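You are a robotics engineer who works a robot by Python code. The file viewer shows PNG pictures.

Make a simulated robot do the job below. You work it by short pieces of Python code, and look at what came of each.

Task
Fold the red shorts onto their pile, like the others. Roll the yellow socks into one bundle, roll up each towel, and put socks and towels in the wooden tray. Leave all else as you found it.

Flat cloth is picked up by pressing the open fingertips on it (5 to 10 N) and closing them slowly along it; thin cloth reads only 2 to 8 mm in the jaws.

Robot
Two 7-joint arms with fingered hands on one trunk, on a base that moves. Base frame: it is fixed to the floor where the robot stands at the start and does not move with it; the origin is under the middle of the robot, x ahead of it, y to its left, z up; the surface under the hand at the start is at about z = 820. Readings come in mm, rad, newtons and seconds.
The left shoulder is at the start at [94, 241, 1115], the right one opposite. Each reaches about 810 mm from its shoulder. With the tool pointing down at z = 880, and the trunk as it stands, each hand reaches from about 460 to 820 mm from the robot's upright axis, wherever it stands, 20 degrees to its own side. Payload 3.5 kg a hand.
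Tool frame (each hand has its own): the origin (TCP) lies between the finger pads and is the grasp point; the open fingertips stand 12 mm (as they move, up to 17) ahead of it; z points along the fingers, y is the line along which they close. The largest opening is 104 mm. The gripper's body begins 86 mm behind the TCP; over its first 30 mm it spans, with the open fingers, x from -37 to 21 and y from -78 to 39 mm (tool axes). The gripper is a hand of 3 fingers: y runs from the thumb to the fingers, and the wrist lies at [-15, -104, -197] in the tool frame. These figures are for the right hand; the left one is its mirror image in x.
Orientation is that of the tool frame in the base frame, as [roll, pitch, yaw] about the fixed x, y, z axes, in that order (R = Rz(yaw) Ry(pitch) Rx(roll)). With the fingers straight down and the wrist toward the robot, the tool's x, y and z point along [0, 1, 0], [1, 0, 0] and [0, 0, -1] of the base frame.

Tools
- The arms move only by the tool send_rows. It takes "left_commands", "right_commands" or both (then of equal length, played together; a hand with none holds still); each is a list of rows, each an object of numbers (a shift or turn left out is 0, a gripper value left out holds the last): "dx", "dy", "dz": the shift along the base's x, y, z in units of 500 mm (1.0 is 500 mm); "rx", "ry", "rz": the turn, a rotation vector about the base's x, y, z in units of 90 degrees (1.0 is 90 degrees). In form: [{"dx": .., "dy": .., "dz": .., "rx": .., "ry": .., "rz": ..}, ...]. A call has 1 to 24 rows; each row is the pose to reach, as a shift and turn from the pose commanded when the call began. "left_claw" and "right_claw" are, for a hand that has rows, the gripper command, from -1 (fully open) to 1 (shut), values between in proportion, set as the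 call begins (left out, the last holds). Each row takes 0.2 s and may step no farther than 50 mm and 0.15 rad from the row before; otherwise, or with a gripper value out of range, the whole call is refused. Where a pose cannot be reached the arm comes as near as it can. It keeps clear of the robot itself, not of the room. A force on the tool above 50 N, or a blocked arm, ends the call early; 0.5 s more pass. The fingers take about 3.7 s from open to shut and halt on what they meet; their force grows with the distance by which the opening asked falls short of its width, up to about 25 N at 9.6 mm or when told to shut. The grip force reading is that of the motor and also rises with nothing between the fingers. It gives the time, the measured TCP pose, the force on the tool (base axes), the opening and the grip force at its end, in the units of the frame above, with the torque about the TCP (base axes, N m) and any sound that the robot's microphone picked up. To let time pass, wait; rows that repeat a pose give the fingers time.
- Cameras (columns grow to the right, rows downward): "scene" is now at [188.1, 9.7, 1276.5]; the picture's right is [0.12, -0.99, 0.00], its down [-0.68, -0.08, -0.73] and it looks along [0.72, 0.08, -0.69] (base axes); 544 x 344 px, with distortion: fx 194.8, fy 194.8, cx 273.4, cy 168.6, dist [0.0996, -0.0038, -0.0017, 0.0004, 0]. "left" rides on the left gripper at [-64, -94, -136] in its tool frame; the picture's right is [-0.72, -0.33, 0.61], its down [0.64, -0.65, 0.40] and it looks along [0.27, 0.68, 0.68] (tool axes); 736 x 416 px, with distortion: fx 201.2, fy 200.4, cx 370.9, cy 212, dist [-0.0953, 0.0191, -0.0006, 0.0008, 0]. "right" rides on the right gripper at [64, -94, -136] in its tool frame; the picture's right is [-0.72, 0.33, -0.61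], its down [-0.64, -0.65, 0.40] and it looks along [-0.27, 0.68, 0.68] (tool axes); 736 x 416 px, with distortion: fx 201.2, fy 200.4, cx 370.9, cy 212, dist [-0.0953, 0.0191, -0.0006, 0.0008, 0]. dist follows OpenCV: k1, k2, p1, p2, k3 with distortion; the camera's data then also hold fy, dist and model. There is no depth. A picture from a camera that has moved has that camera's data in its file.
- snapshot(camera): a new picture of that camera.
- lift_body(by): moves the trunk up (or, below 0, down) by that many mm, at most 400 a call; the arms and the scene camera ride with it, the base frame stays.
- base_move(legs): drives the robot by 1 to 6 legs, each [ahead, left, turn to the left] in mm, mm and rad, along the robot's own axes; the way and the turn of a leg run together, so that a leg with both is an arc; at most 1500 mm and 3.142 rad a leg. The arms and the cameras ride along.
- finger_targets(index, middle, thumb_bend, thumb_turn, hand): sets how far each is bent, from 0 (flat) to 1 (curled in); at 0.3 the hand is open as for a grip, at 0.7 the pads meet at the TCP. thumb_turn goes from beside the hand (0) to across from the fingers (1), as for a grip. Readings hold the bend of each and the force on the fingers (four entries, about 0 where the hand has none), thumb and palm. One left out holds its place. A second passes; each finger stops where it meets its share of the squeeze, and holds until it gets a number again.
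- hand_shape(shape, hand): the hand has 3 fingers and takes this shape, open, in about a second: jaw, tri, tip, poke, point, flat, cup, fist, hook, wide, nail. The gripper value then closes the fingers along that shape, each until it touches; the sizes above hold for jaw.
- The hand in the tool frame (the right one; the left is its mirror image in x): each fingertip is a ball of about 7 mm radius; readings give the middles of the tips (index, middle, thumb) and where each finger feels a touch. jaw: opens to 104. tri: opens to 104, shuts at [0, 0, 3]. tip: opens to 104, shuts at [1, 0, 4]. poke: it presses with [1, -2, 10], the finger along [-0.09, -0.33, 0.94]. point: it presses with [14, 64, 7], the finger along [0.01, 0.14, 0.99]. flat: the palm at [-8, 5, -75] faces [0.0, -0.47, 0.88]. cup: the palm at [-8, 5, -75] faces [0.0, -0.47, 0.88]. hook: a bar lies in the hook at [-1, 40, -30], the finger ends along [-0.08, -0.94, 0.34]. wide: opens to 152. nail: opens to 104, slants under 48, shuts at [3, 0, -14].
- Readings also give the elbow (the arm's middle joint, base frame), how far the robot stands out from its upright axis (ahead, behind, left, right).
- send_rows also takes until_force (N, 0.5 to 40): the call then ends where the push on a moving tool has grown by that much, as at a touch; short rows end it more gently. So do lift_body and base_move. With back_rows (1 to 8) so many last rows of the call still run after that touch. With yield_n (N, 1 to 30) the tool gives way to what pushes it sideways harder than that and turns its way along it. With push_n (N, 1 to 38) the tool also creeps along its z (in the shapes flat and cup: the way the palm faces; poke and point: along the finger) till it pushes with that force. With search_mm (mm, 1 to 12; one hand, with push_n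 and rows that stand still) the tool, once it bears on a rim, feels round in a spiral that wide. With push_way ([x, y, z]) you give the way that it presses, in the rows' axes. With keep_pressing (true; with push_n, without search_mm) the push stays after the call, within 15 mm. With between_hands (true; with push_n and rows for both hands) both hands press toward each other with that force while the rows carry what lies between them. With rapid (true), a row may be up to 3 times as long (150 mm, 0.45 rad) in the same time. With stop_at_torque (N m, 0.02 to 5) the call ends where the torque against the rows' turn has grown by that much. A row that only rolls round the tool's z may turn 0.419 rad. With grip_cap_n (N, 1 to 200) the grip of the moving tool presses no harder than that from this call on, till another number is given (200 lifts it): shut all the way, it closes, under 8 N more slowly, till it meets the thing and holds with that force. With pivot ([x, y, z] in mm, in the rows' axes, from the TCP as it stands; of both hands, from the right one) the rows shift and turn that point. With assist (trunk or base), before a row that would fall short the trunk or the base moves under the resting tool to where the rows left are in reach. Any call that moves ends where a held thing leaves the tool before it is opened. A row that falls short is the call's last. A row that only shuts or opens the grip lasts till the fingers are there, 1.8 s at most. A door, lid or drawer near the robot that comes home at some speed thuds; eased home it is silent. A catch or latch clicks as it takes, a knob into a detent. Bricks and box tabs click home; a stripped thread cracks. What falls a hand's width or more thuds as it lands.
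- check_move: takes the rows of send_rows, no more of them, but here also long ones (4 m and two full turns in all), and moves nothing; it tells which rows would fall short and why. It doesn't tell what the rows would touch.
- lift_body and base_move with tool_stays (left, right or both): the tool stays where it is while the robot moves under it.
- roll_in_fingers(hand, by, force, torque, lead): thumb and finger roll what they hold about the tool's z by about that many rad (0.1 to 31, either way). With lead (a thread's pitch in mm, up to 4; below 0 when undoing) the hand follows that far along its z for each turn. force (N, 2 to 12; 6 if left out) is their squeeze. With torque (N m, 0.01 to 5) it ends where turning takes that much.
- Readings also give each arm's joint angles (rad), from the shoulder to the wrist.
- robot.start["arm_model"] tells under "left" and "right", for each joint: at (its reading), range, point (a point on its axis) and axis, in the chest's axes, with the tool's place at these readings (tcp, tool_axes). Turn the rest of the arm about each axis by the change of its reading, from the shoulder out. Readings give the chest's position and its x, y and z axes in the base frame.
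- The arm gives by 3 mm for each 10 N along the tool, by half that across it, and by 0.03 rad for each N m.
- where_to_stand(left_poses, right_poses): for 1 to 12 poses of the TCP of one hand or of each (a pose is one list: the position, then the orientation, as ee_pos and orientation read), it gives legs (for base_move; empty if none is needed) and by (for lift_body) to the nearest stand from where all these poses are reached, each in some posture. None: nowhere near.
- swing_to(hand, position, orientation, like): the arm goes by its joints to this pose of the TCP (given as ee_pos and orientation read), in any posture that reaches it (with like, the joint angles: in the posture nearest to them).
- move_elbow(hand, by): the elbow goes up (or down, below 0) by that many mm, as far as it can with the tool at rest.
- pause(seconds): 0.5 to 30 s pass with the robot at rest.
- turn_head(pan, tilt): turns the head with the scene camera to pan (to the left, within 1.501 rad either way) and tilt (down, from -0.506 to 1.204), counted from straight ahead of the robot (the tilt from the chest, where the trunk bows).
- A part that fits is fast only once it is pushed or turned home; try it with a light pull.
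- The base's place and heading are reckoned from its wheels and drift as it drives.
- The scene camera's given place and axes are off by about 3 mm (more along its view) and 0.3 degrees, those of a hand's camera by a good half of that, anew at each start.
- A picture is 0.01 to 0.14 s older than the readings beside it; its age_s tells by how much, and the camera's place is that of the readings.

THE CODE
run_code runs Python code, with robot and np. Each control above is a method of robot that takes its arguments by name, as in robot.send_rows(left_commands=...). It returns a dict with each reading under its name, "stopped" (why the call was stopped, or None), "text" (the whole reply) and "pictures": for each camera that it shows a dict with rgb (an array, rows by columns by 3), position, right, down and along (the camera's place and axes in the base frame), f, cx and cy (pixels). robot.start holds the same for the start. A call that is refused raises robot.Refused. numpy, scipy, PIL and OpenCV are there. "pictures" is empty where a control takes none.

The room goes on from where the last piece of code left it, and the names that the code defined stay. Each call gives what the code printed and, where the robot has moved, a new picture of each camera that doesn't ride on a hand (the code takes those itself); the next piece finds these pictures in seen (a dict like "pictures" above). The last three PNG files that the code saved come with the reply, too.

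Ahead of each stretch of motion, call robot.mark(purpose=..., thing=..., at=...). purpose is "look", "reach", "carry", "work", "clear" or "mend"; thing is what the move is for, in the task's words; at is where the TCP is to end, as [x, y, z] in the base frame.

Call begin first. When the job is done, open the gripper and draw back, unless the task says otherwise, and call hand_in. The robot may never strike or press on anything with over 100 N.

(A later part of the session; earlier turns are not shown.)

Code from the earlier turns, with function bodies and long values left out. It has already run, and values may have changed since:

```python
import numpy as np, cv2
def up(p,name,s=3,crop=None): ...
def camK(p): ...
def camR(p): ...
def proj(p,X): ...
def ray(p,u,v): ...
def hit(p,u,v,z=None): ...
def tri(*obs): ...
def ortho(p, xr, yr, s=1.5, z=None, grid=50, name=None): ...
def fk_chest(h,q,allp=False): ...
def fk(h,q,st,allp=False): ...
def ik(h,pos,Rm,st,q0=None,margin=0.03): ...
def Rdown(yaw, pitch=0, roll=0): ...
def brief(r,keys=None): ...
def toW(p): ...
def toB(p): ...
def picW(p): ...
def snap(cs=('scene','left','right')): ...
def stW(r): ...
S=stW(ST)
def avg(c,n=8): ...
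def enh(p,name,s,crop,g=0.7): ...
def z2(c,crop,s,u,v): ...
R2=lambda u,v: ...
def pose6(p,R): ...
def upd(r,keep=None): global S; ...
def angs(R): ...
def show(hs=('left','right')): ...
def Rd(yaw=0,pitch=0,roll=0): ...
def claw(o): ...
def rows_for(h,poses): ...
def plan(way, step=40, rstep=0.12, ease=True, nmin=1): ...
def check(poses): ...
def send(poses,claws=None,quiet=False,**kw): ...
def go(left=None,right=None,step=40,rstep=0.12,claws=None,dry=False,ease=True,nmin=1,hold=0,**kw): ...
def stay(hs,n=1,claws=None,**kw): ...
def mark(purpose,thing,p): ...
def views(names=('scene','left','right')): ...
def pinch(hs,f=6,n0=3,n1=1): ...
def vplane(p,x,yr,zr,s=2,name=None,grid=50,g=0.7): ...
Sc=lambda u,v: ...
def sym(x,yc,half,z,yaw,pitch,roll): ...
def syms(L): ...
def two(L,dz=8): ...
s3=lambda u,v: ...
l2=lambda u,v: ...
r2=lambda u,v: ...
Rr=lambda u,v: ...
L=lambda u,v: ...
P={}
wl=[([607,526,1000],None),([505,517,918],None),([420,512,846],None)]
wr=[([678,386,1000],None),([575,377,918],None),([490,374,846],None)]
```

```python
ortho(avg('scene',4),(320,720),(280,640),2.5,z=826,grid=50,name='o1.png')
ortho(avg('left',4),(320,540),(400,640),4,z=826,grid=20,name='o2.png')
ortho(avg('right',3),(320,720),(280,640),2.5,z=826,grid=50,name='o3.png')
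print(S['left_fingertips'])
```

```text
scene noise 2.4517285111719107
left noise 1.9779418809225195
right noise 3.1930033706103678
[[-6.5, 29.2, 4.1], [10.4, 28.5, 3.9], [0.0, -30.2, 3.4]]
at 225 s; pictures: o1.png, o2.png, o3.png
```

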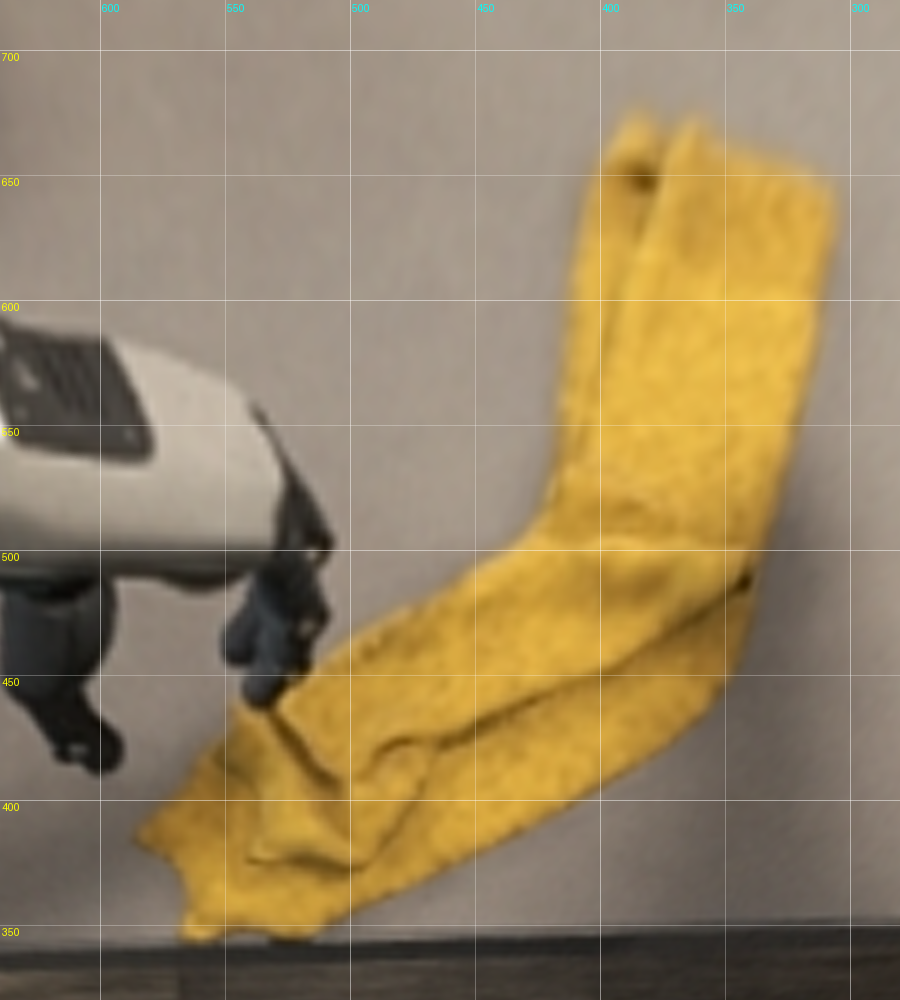

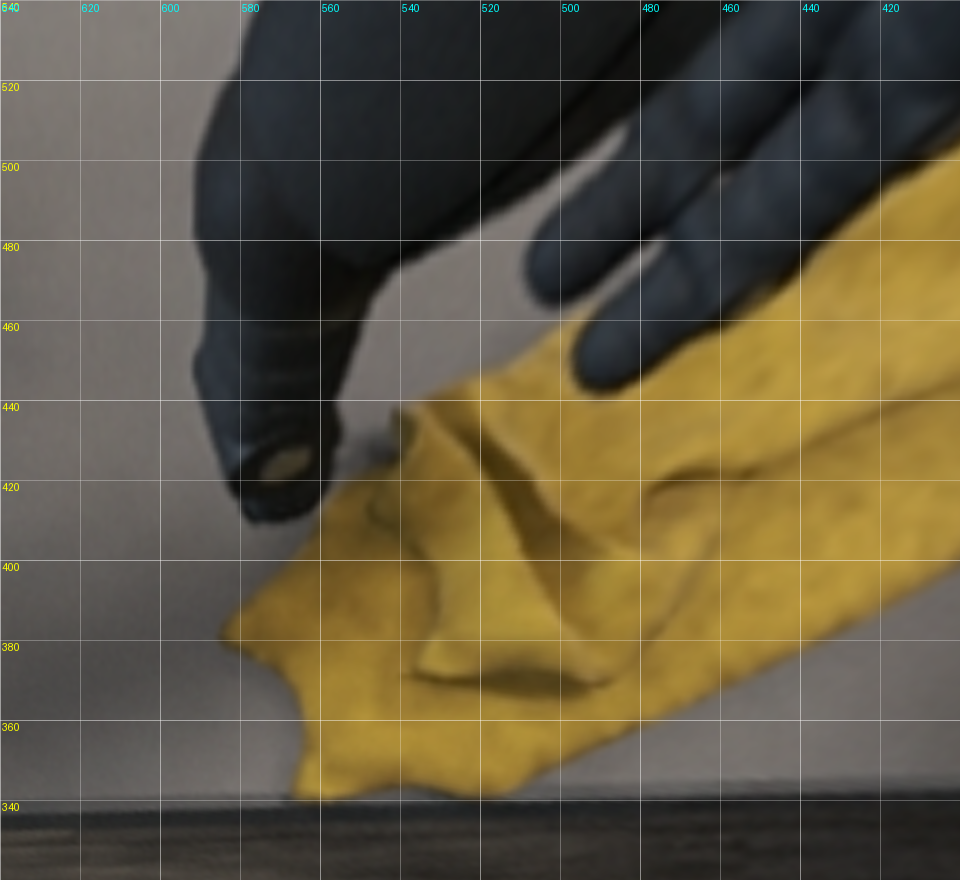

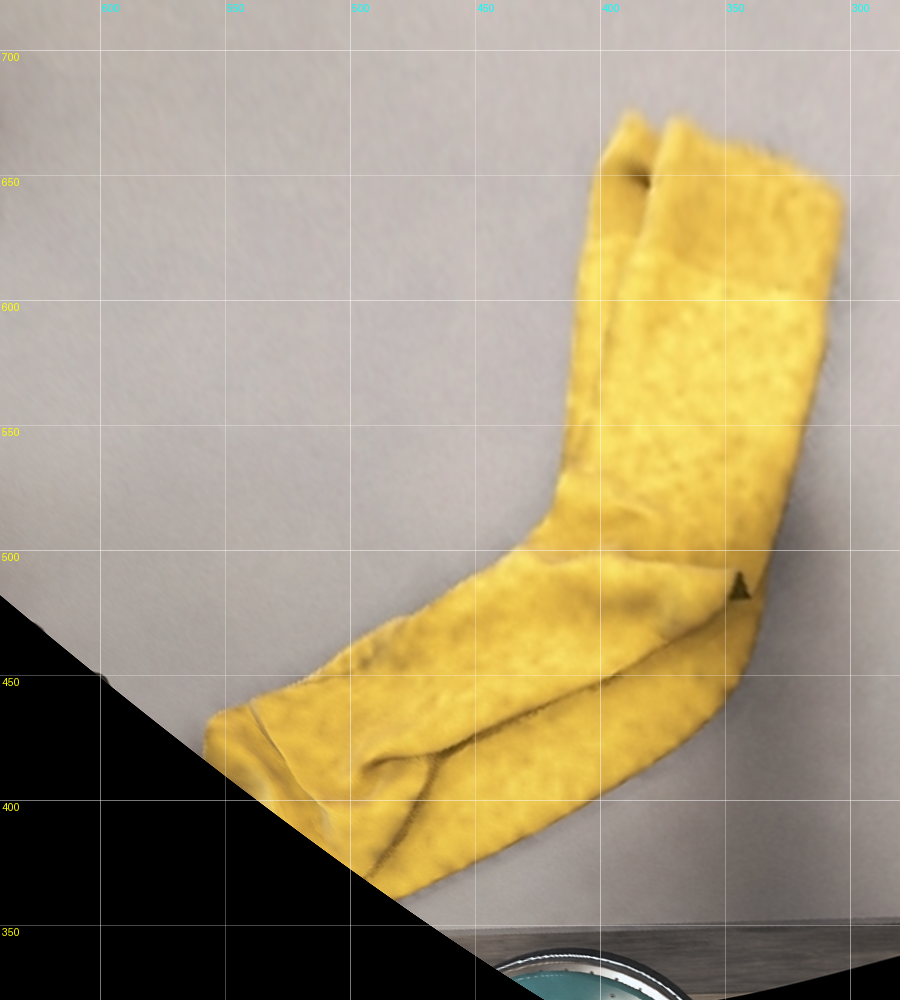

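```python
def chk(**w):
    pz=plan(w,60,0.2)
    try:
        t=check(pz)
    except Exception as e:
        t=str(e)
    return t
for pos,yaw in (([400,500,855],-64),([440,420,860],-50),([520,370,865],-10)):
    for pt in (-45,-60,-75,35):
        t=chk(left=[(pos,Rd(yaw,pt,0))])
        print(pos,yaw,pt,'SHORT' if 'short' in t else 'ok', t[:200].replace('\n',' ') if 'short' in t else '')
for pos,yaw in (([440,420,860],-50),([520,370,865],-10),([620,355,865],-10)):
    for pt in (-45,-60,-75,35):
        t=chk(right=[(pos,Rd(yaw,pt,0))])
        print('R',pos,yaw,pt,'SHORT' if 'short' in t else 'ok', t[:200].replace('\n',' ') if 'short' in t else '')
print(robot.start['arm_model']['left'])
```

```text
[400, 500, 855] -64 -45 ok 
[400, 500, 855] -64 -60 ok 
[400, 500, 855] -64 -75 SHORT left hand would fall short: row 8 (row 8: joint 2, 6 at its end (1 is at the shoulder); short by 6.0 mm and 0.087 rad; the last pose is in reach with the trunk moved by -150.0 mm; with assist the robo
[400, 500, 855] -64 35 ok 
[440, 420, 860] -50 -45 ok 
[440, 420, 860] -50 -60 SHORT left hand would fall short: row 6, 7 (row 6: joint 2 at its end (1 is at the shoulder); short by 11.0 mm and 0.07 rad; no clear posture reaches the last pose from here; it does with the base 71.0 mm a
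[440, 420, 860] -50 -75 SHORT left hand would fall short: row 6, 7, 8 (row 6: joint 2 at its end (1 is at the shoulder); short by 8.0 mm and 0.07 rad; no clear posture reaches the last pose from here; it does with the base 71.0 mm
[440, 420, 860] -50 35 ok 
[520, 370, 865] -10 -45 SHORT left hand would fall short: row 7, 8 (row 7: joint 2 at its end (1 is at the shoulder); short by 24.0 mm and 0.122 rad; no clear posture reaches the last pose from here; it does with the base 71.0 mm 
[520, 370, 865] -10 -60 SHORT left hand would fall short: row 6, 7, 8 (row 6: joint 2 at its end (1 is at the shoulder); short by 15.0 mm and 0.087 rad; no clear posture reaches the last pose from here; it does with the base 200.0
[520, 370, 865] -10 -75 SHORT left hand would fall short: row 6, 7, 8, 9 (row 6: joint 2 at its end (1 is at the shoulder); short by 12.0 mm and 0.07 rad; no clear posture reaches the last pose from here; it does with the base 200
[520, 370, 865] -10 35 ok 
R [440, 420, 860] -50 -45 ok 
R [440, 420, 860] -50 -60 ok 
R [440, 420, 860] -50 -75 ok 
R [440, 420, 860] -50 35 ok 
R [520, 370, 865] -10 -45 ok 
R [520, 370, 865] -10 -60 ok 
R [520, 370, 865] -10 -75 SHORT right hand would fall short: row 7, 8 (row 7: the arm is stretched; short by 4.0 mm and 0.035 rad; the last pose is in reach with the trunk moved by -200.0 mm; with assist the robot looks for a place 
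R [520, 370, 865] -10 35 ok 
R [620, 355, 865] -10 -45 SHORT right hand would fall short: row 6 (row 6: the arm is stretched; short by 15.0 mm and 0.07 rad; the last pose is in reach with the trunk moved by -100.0 mm; with assist the robot looks for a place fro
R [620, 355, 865] -10 -60 SHORT right hand would fall short: row 6, 7 (row 6: the arm is stretched; short by 25.0 mm and 0.157 rad; no clear posture reaches the last pose from here; it does with the base 100.0 mm ahead and 0.0 to th
R [620, 355, 865] -10 -75 SHORT right hand would fall short: row 6, 7, 8 (row 6: the arm is stretched; short by 21.0 mm and 0.14 rad; no clear posture reaches the last pose from here; it does with the base 200.0 mm ahead and 0.0 to 
R [620, 355, 865] -10 35 ok 
{'at': [1.75877, 0.86237, -1.07809, 2.0382, 1.17897, -1.71356, 1.03882], 'range': [[-1.15192, 2.96706], [-0.40143, 2.56563], [-2.56563, 2.56563], [0.03491, 2.51327], [-2.86234, 2.86234], [-2.00713, 2.00713], [-3.00197, 3.00197]], 'point': [[20.0, 173.5, 0.0], [20.0, 240.5, 0.0], [77.8, 309.2, 11.0], [229.1, 453.1, 53.6], [272.5, 389.0, 106.4], [314.1, 227.4, 195.7], [355.6, 227.3, 159.6]], 'axis': [[0.0, -1.0, 0.0], [-0.1869, 0.0, 0.9824], [-0.6392, -0.7593, -0.1216], [0.5175, -0.3078, -0.7984], [-0.2197, 0.854, -0.4716], [-0.5666, -0.5052, -0.6509], [-0.7548, 0.0014, 0.656]], 'slides': [False, False, False, False, False, False, False], 'tcp': [457.2, 212.0, 24.5], 'tool_axes': [[0.0026, 1.0, 0.0008], [0.9781, -0.0027, 0.208], [0.208, 0.0002, -0.9781]]}
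at 225 s; pictures: scene
```

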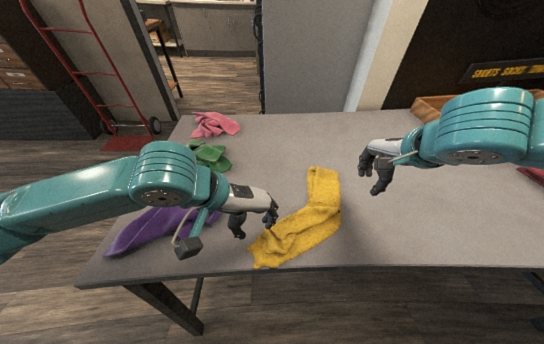

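```python
mark('reach','yellow socks',[383,533,834])
go(left=[([383,534,850],Rd(-64,0,0))],step=25,quiet=True)
go(left=[([383,534,826],None)],step=5,ease=False,until_force=4,quiet=True)
mark('work','yellow socks',[383,533,834])
pinch(['left'],f=7)
views()
```

```text
t 232.1 stopped None base [-1.5680e+01  5.2729e+02 -2.0000e-02] chest [  59.  527. 1120.] {}
  left [384.3 534.2 835. ] ypr [-64.   0.  -0.] F [ 1.3 -0.1  6.5] open 0.0 grip 25.0 ff [0.0, 0.0, 0.0, 0.0, 0.1, 0.0]
  >> left joints allow a turn about the tool's z of: [3.491, -1.047]
at 232 s; pictures: scene, o1.png, o2.png, o3.png
```

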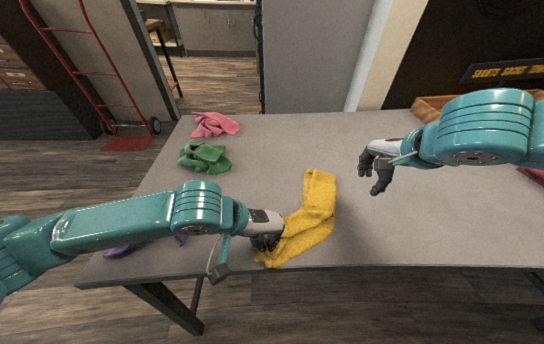

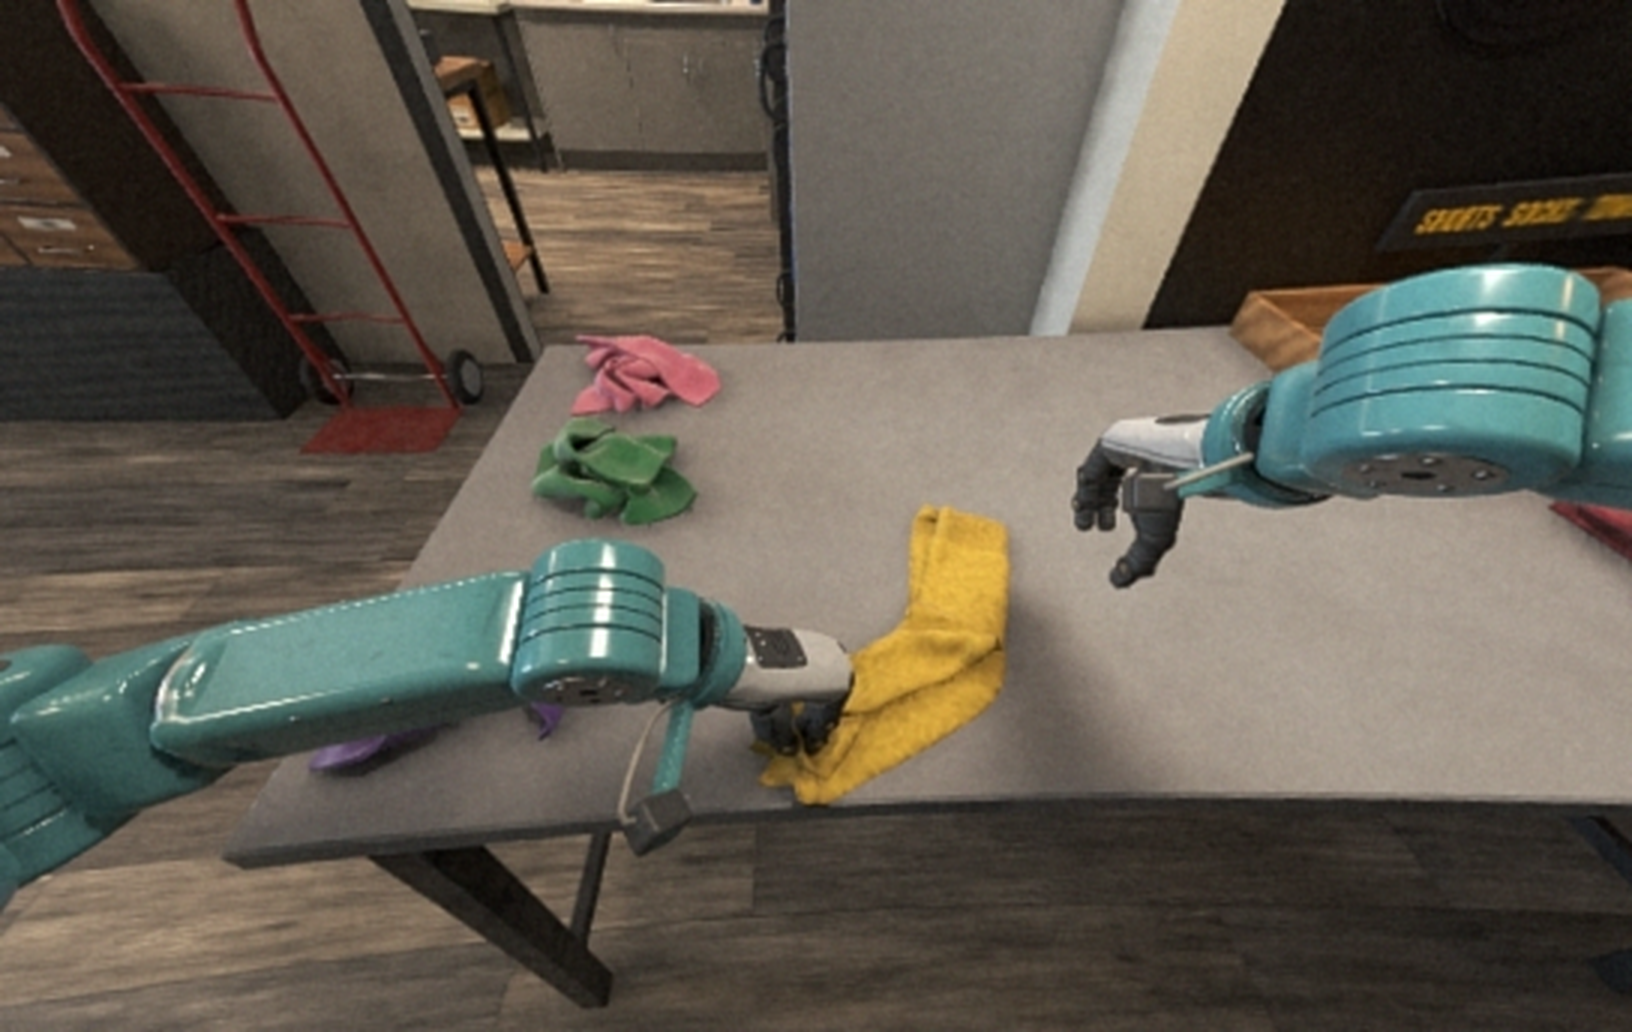

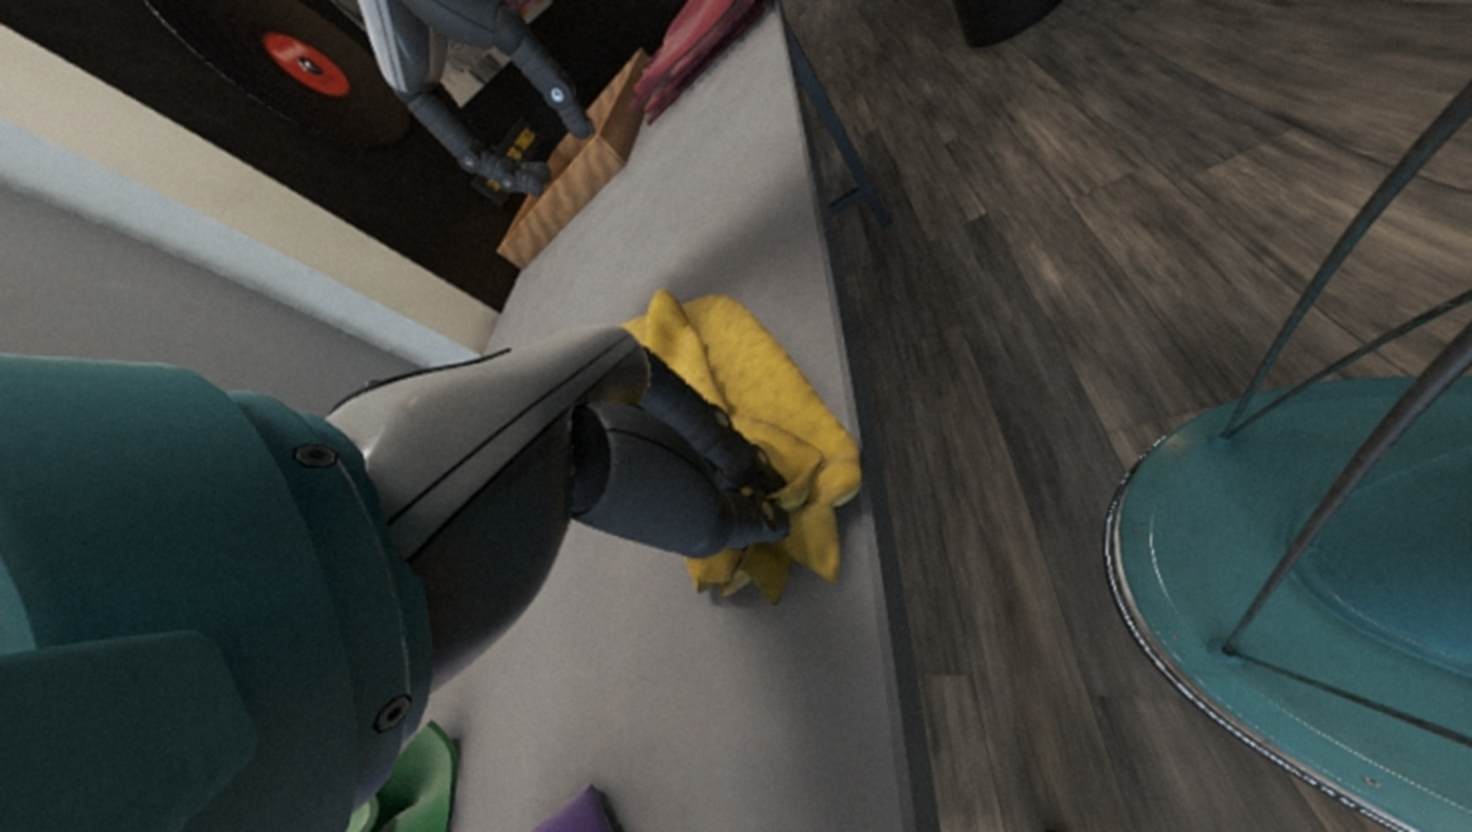

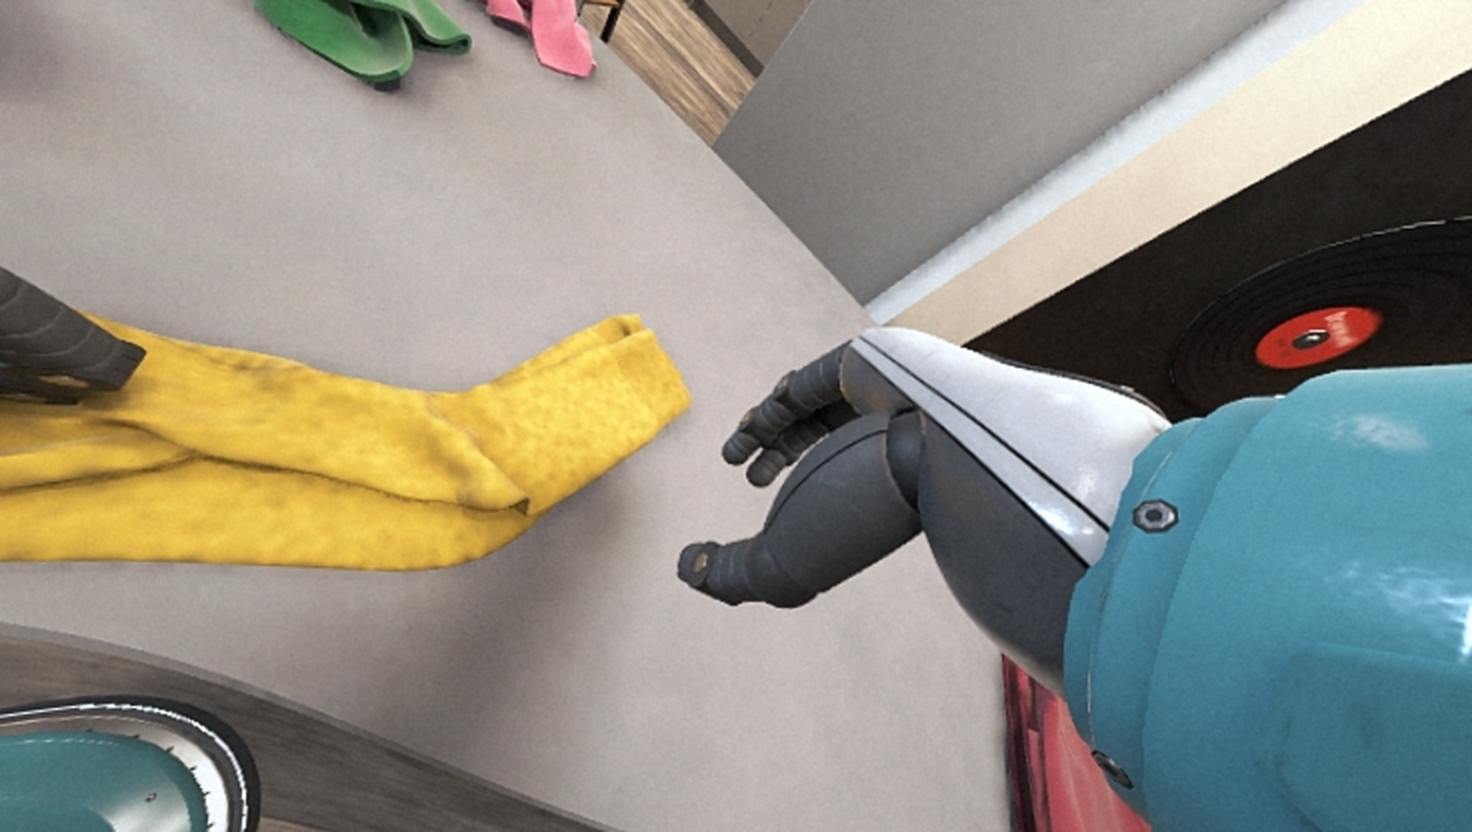

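```python
def U(yaw): return np.array([np.cos(np.radians(yaw)),np.sin(np.radians(yaw)),0.])
EZ=np.array([0,0,1.])
p0=np.array([384,534,835.]); u=U(-64)
w=[(p0+6*u+42*EZ,Rd(-64,-15,0)),(p0+38*u+42*EZ,Rd(-64,-40,0)),(p0+60*u+18*EZ,Rd(-64,-56,0))]
t=chk(left=w); print('short' in t)
mark('work','yellow socks',w[-1][0])
go(left=w,step=15)
views()
```

```text
False
t 234.7 stopped None base [-1.5680e+01  5.2729e+02 -2.0000e-02] chest [  59.  527. 1121.] {}
  left [409.8 480.  851.1] ypr [-64. -56.  -0.] F [-0.4  1.6  2.8] open 0.0 grip 24.8 ff [0.1, 0.0, 0.0, 0.0, 0.0, 0.0]
  >> left joints allow a turn about the tool's z of: [0.524, -0.698]
at 235 s; pictures: scene, o1.png, o2.png, o3.png
```

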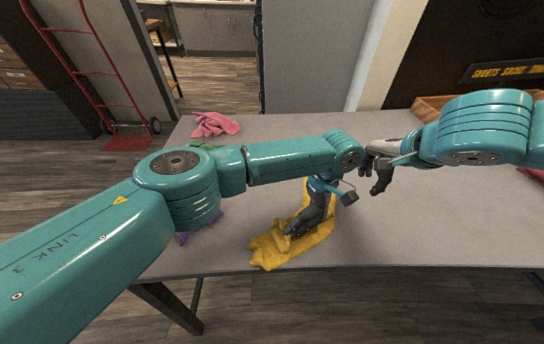

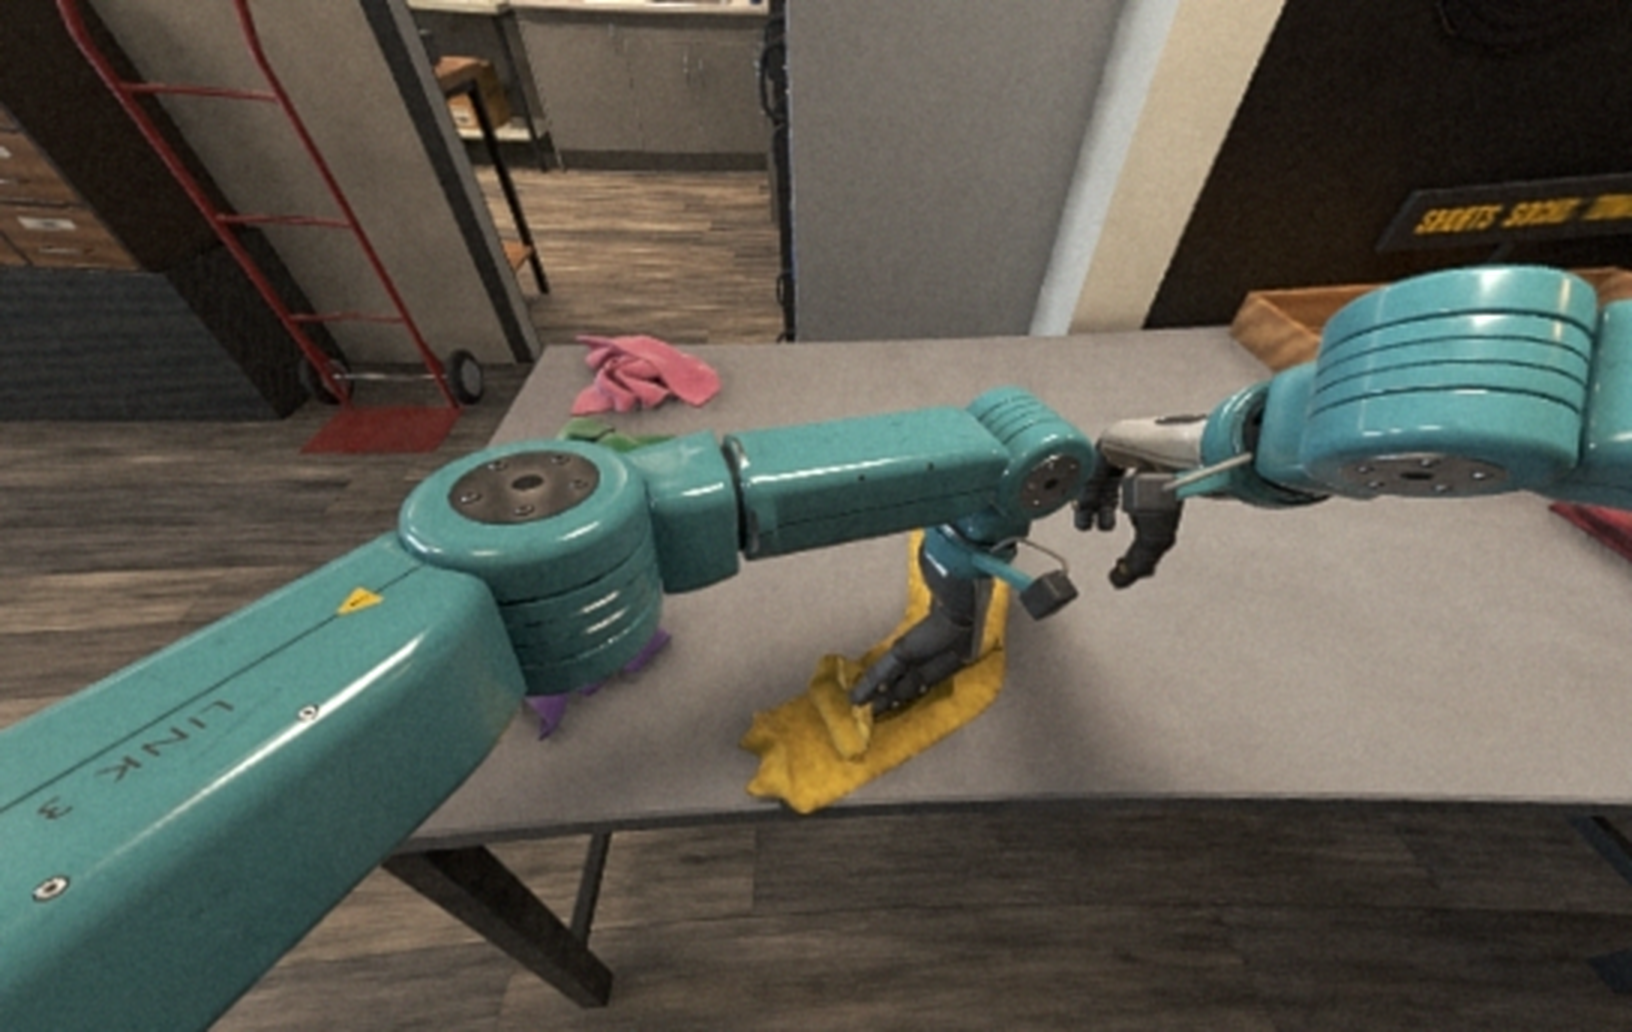

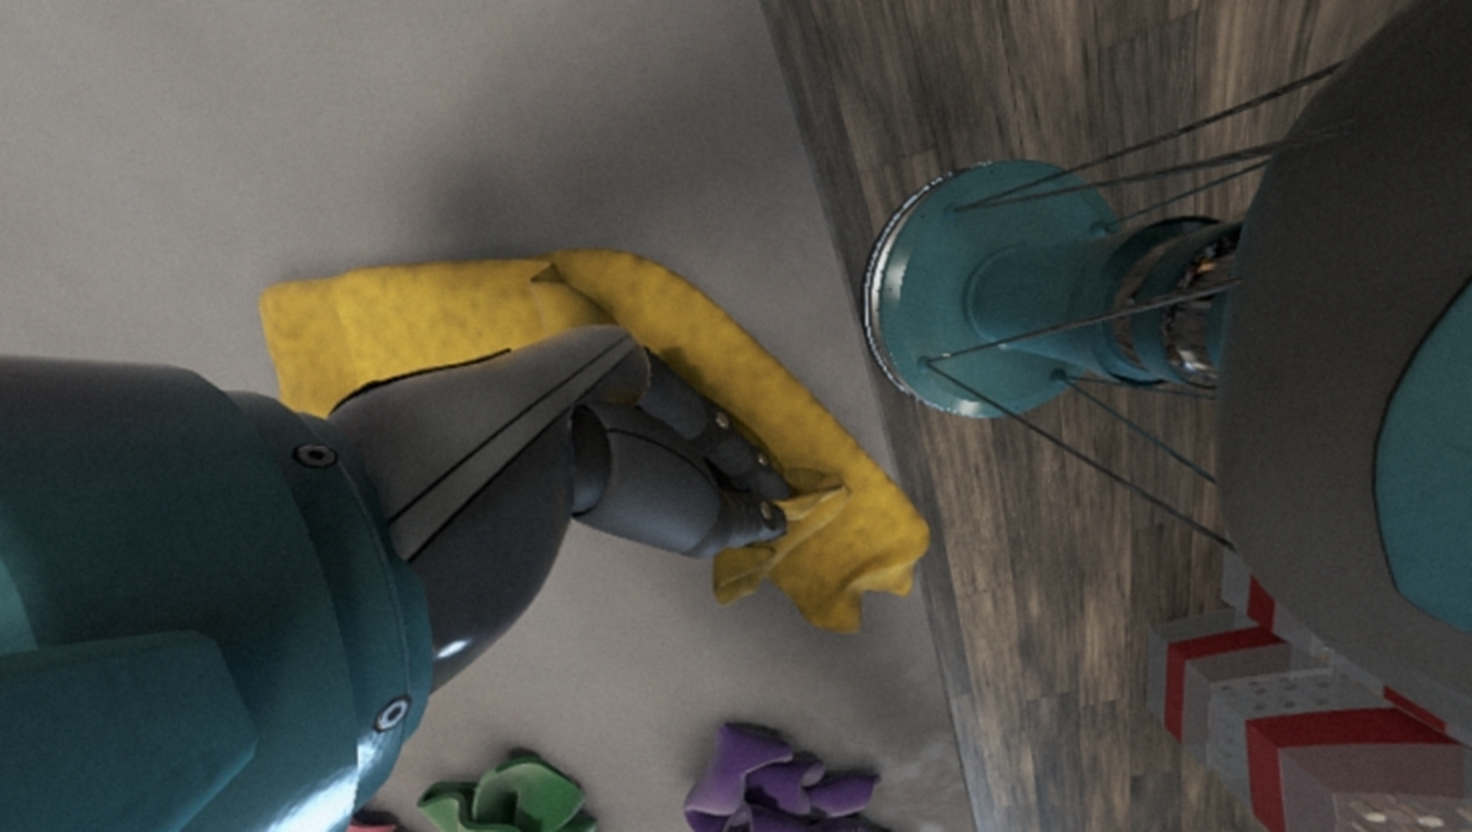

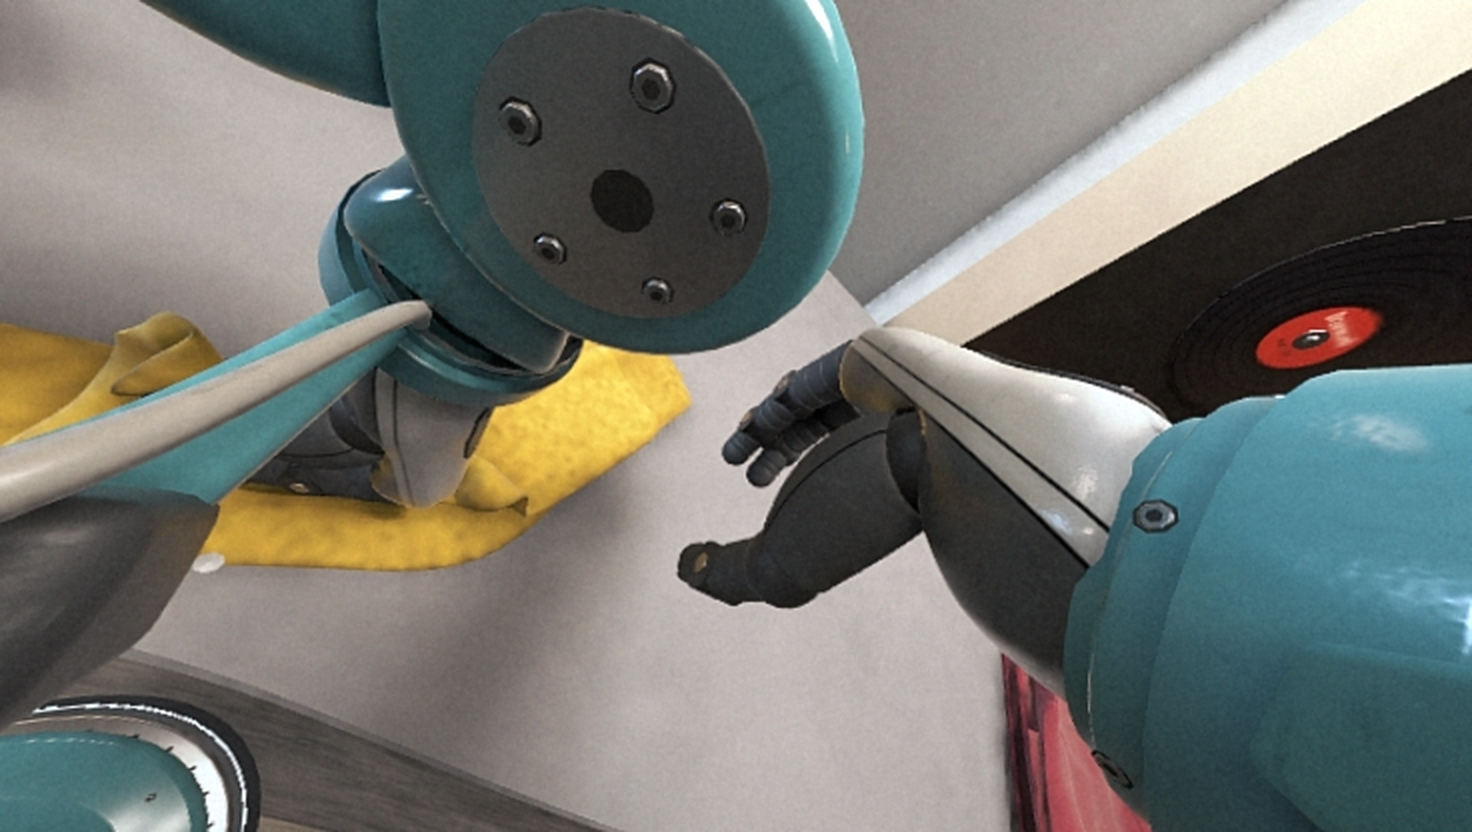

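```python
a=avg('scene',6); enh(a,'o1.png',10,(235,195,345,280),0.8)
b=avg('left',4); enh(b,'o2.png',8,(330,200,480,330),0.6)
```

```text
scene noise 2.4352609866621067
left noise 12.883000844829988
at 235 s; pictures: o1.png, o2.png
```

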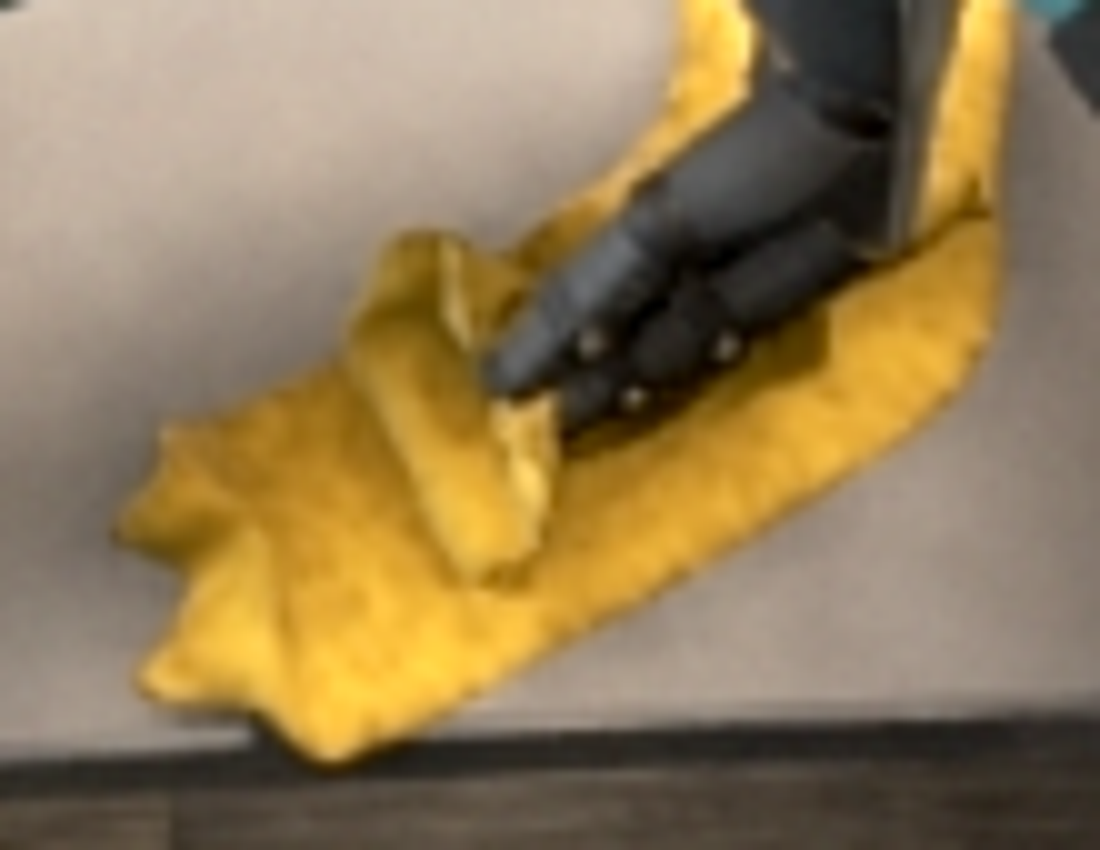

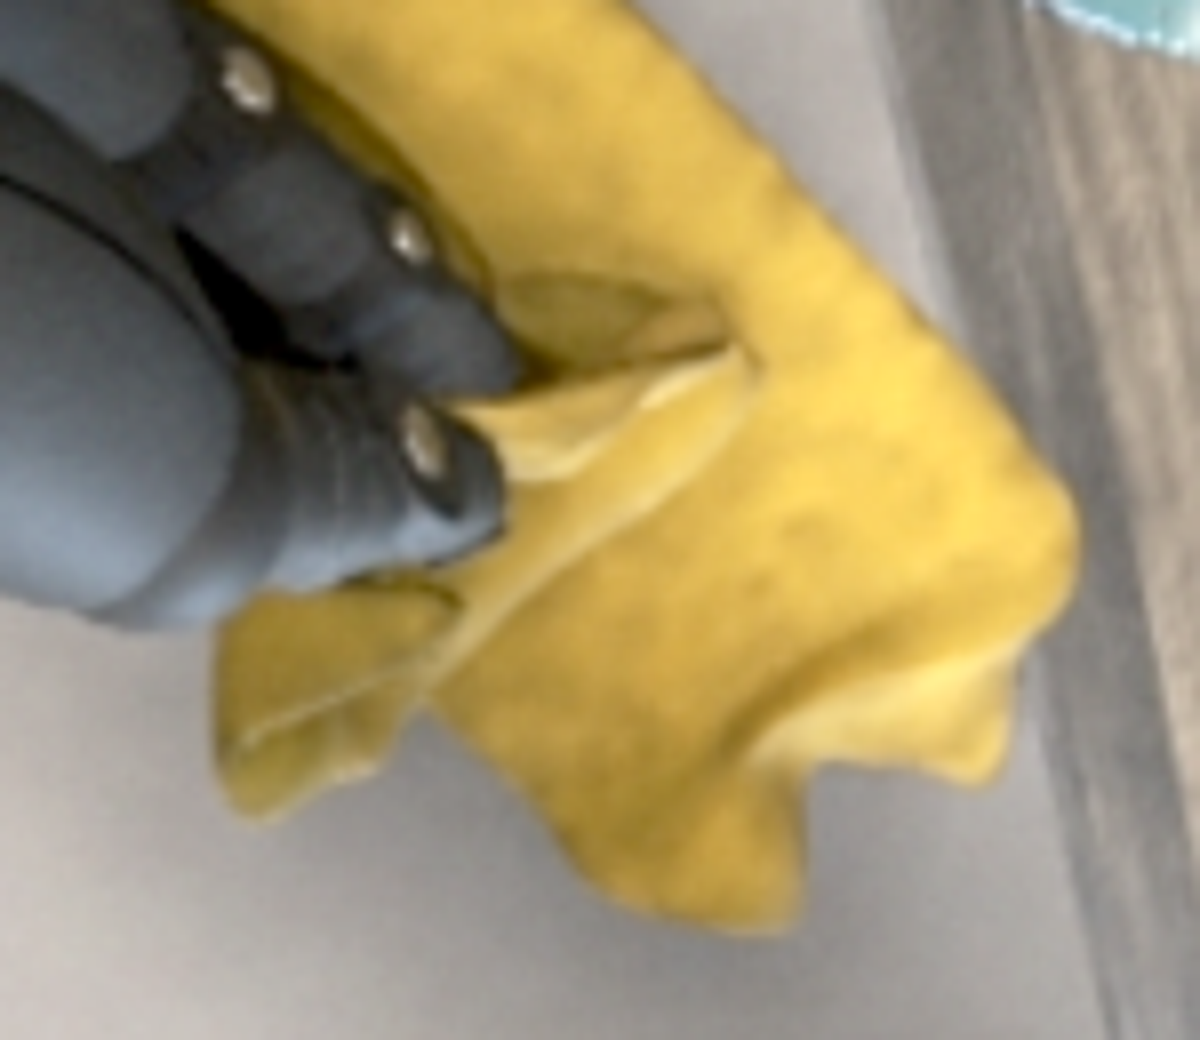

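```python
mark('clear','yellow socks',[378,545,880])
p=np.array([410,480,853.])
go(left=[(p+2*u+5*EZ,Rd(-64,-52,0))],claws={'left':18},step=3,quiet=True)
mark('reach','yellow socks',[376,548,880])
go(left=[(p+14*u+28*EZ,Rd(-64,-42,0)),(p-20*u+50*EZ,Rd(-64,-20,0)),([376,550,885],Rd(-64,0,0))],claws={'left':36},step=25)
views()
```

```text
t 238.2 stopped None base [-1.5680e+01  5.2729e+02 -2.0000e-02] chest [  59.  527. 1120.] {}
  left [375.  550.2 882.2] ypr [-64.  -0.  -0.] F [ 0.2 -0.9  0.4] open 35.6 grip 0.1 ff [0.2, 0.0, 0.0, 0.0, 0.0, 0.1]
  >> left joints allow a turn about the tool's z of: [3.665, -2.094]
at 238 s; pictures: scene, o1.png, o2.png, o3.png
```

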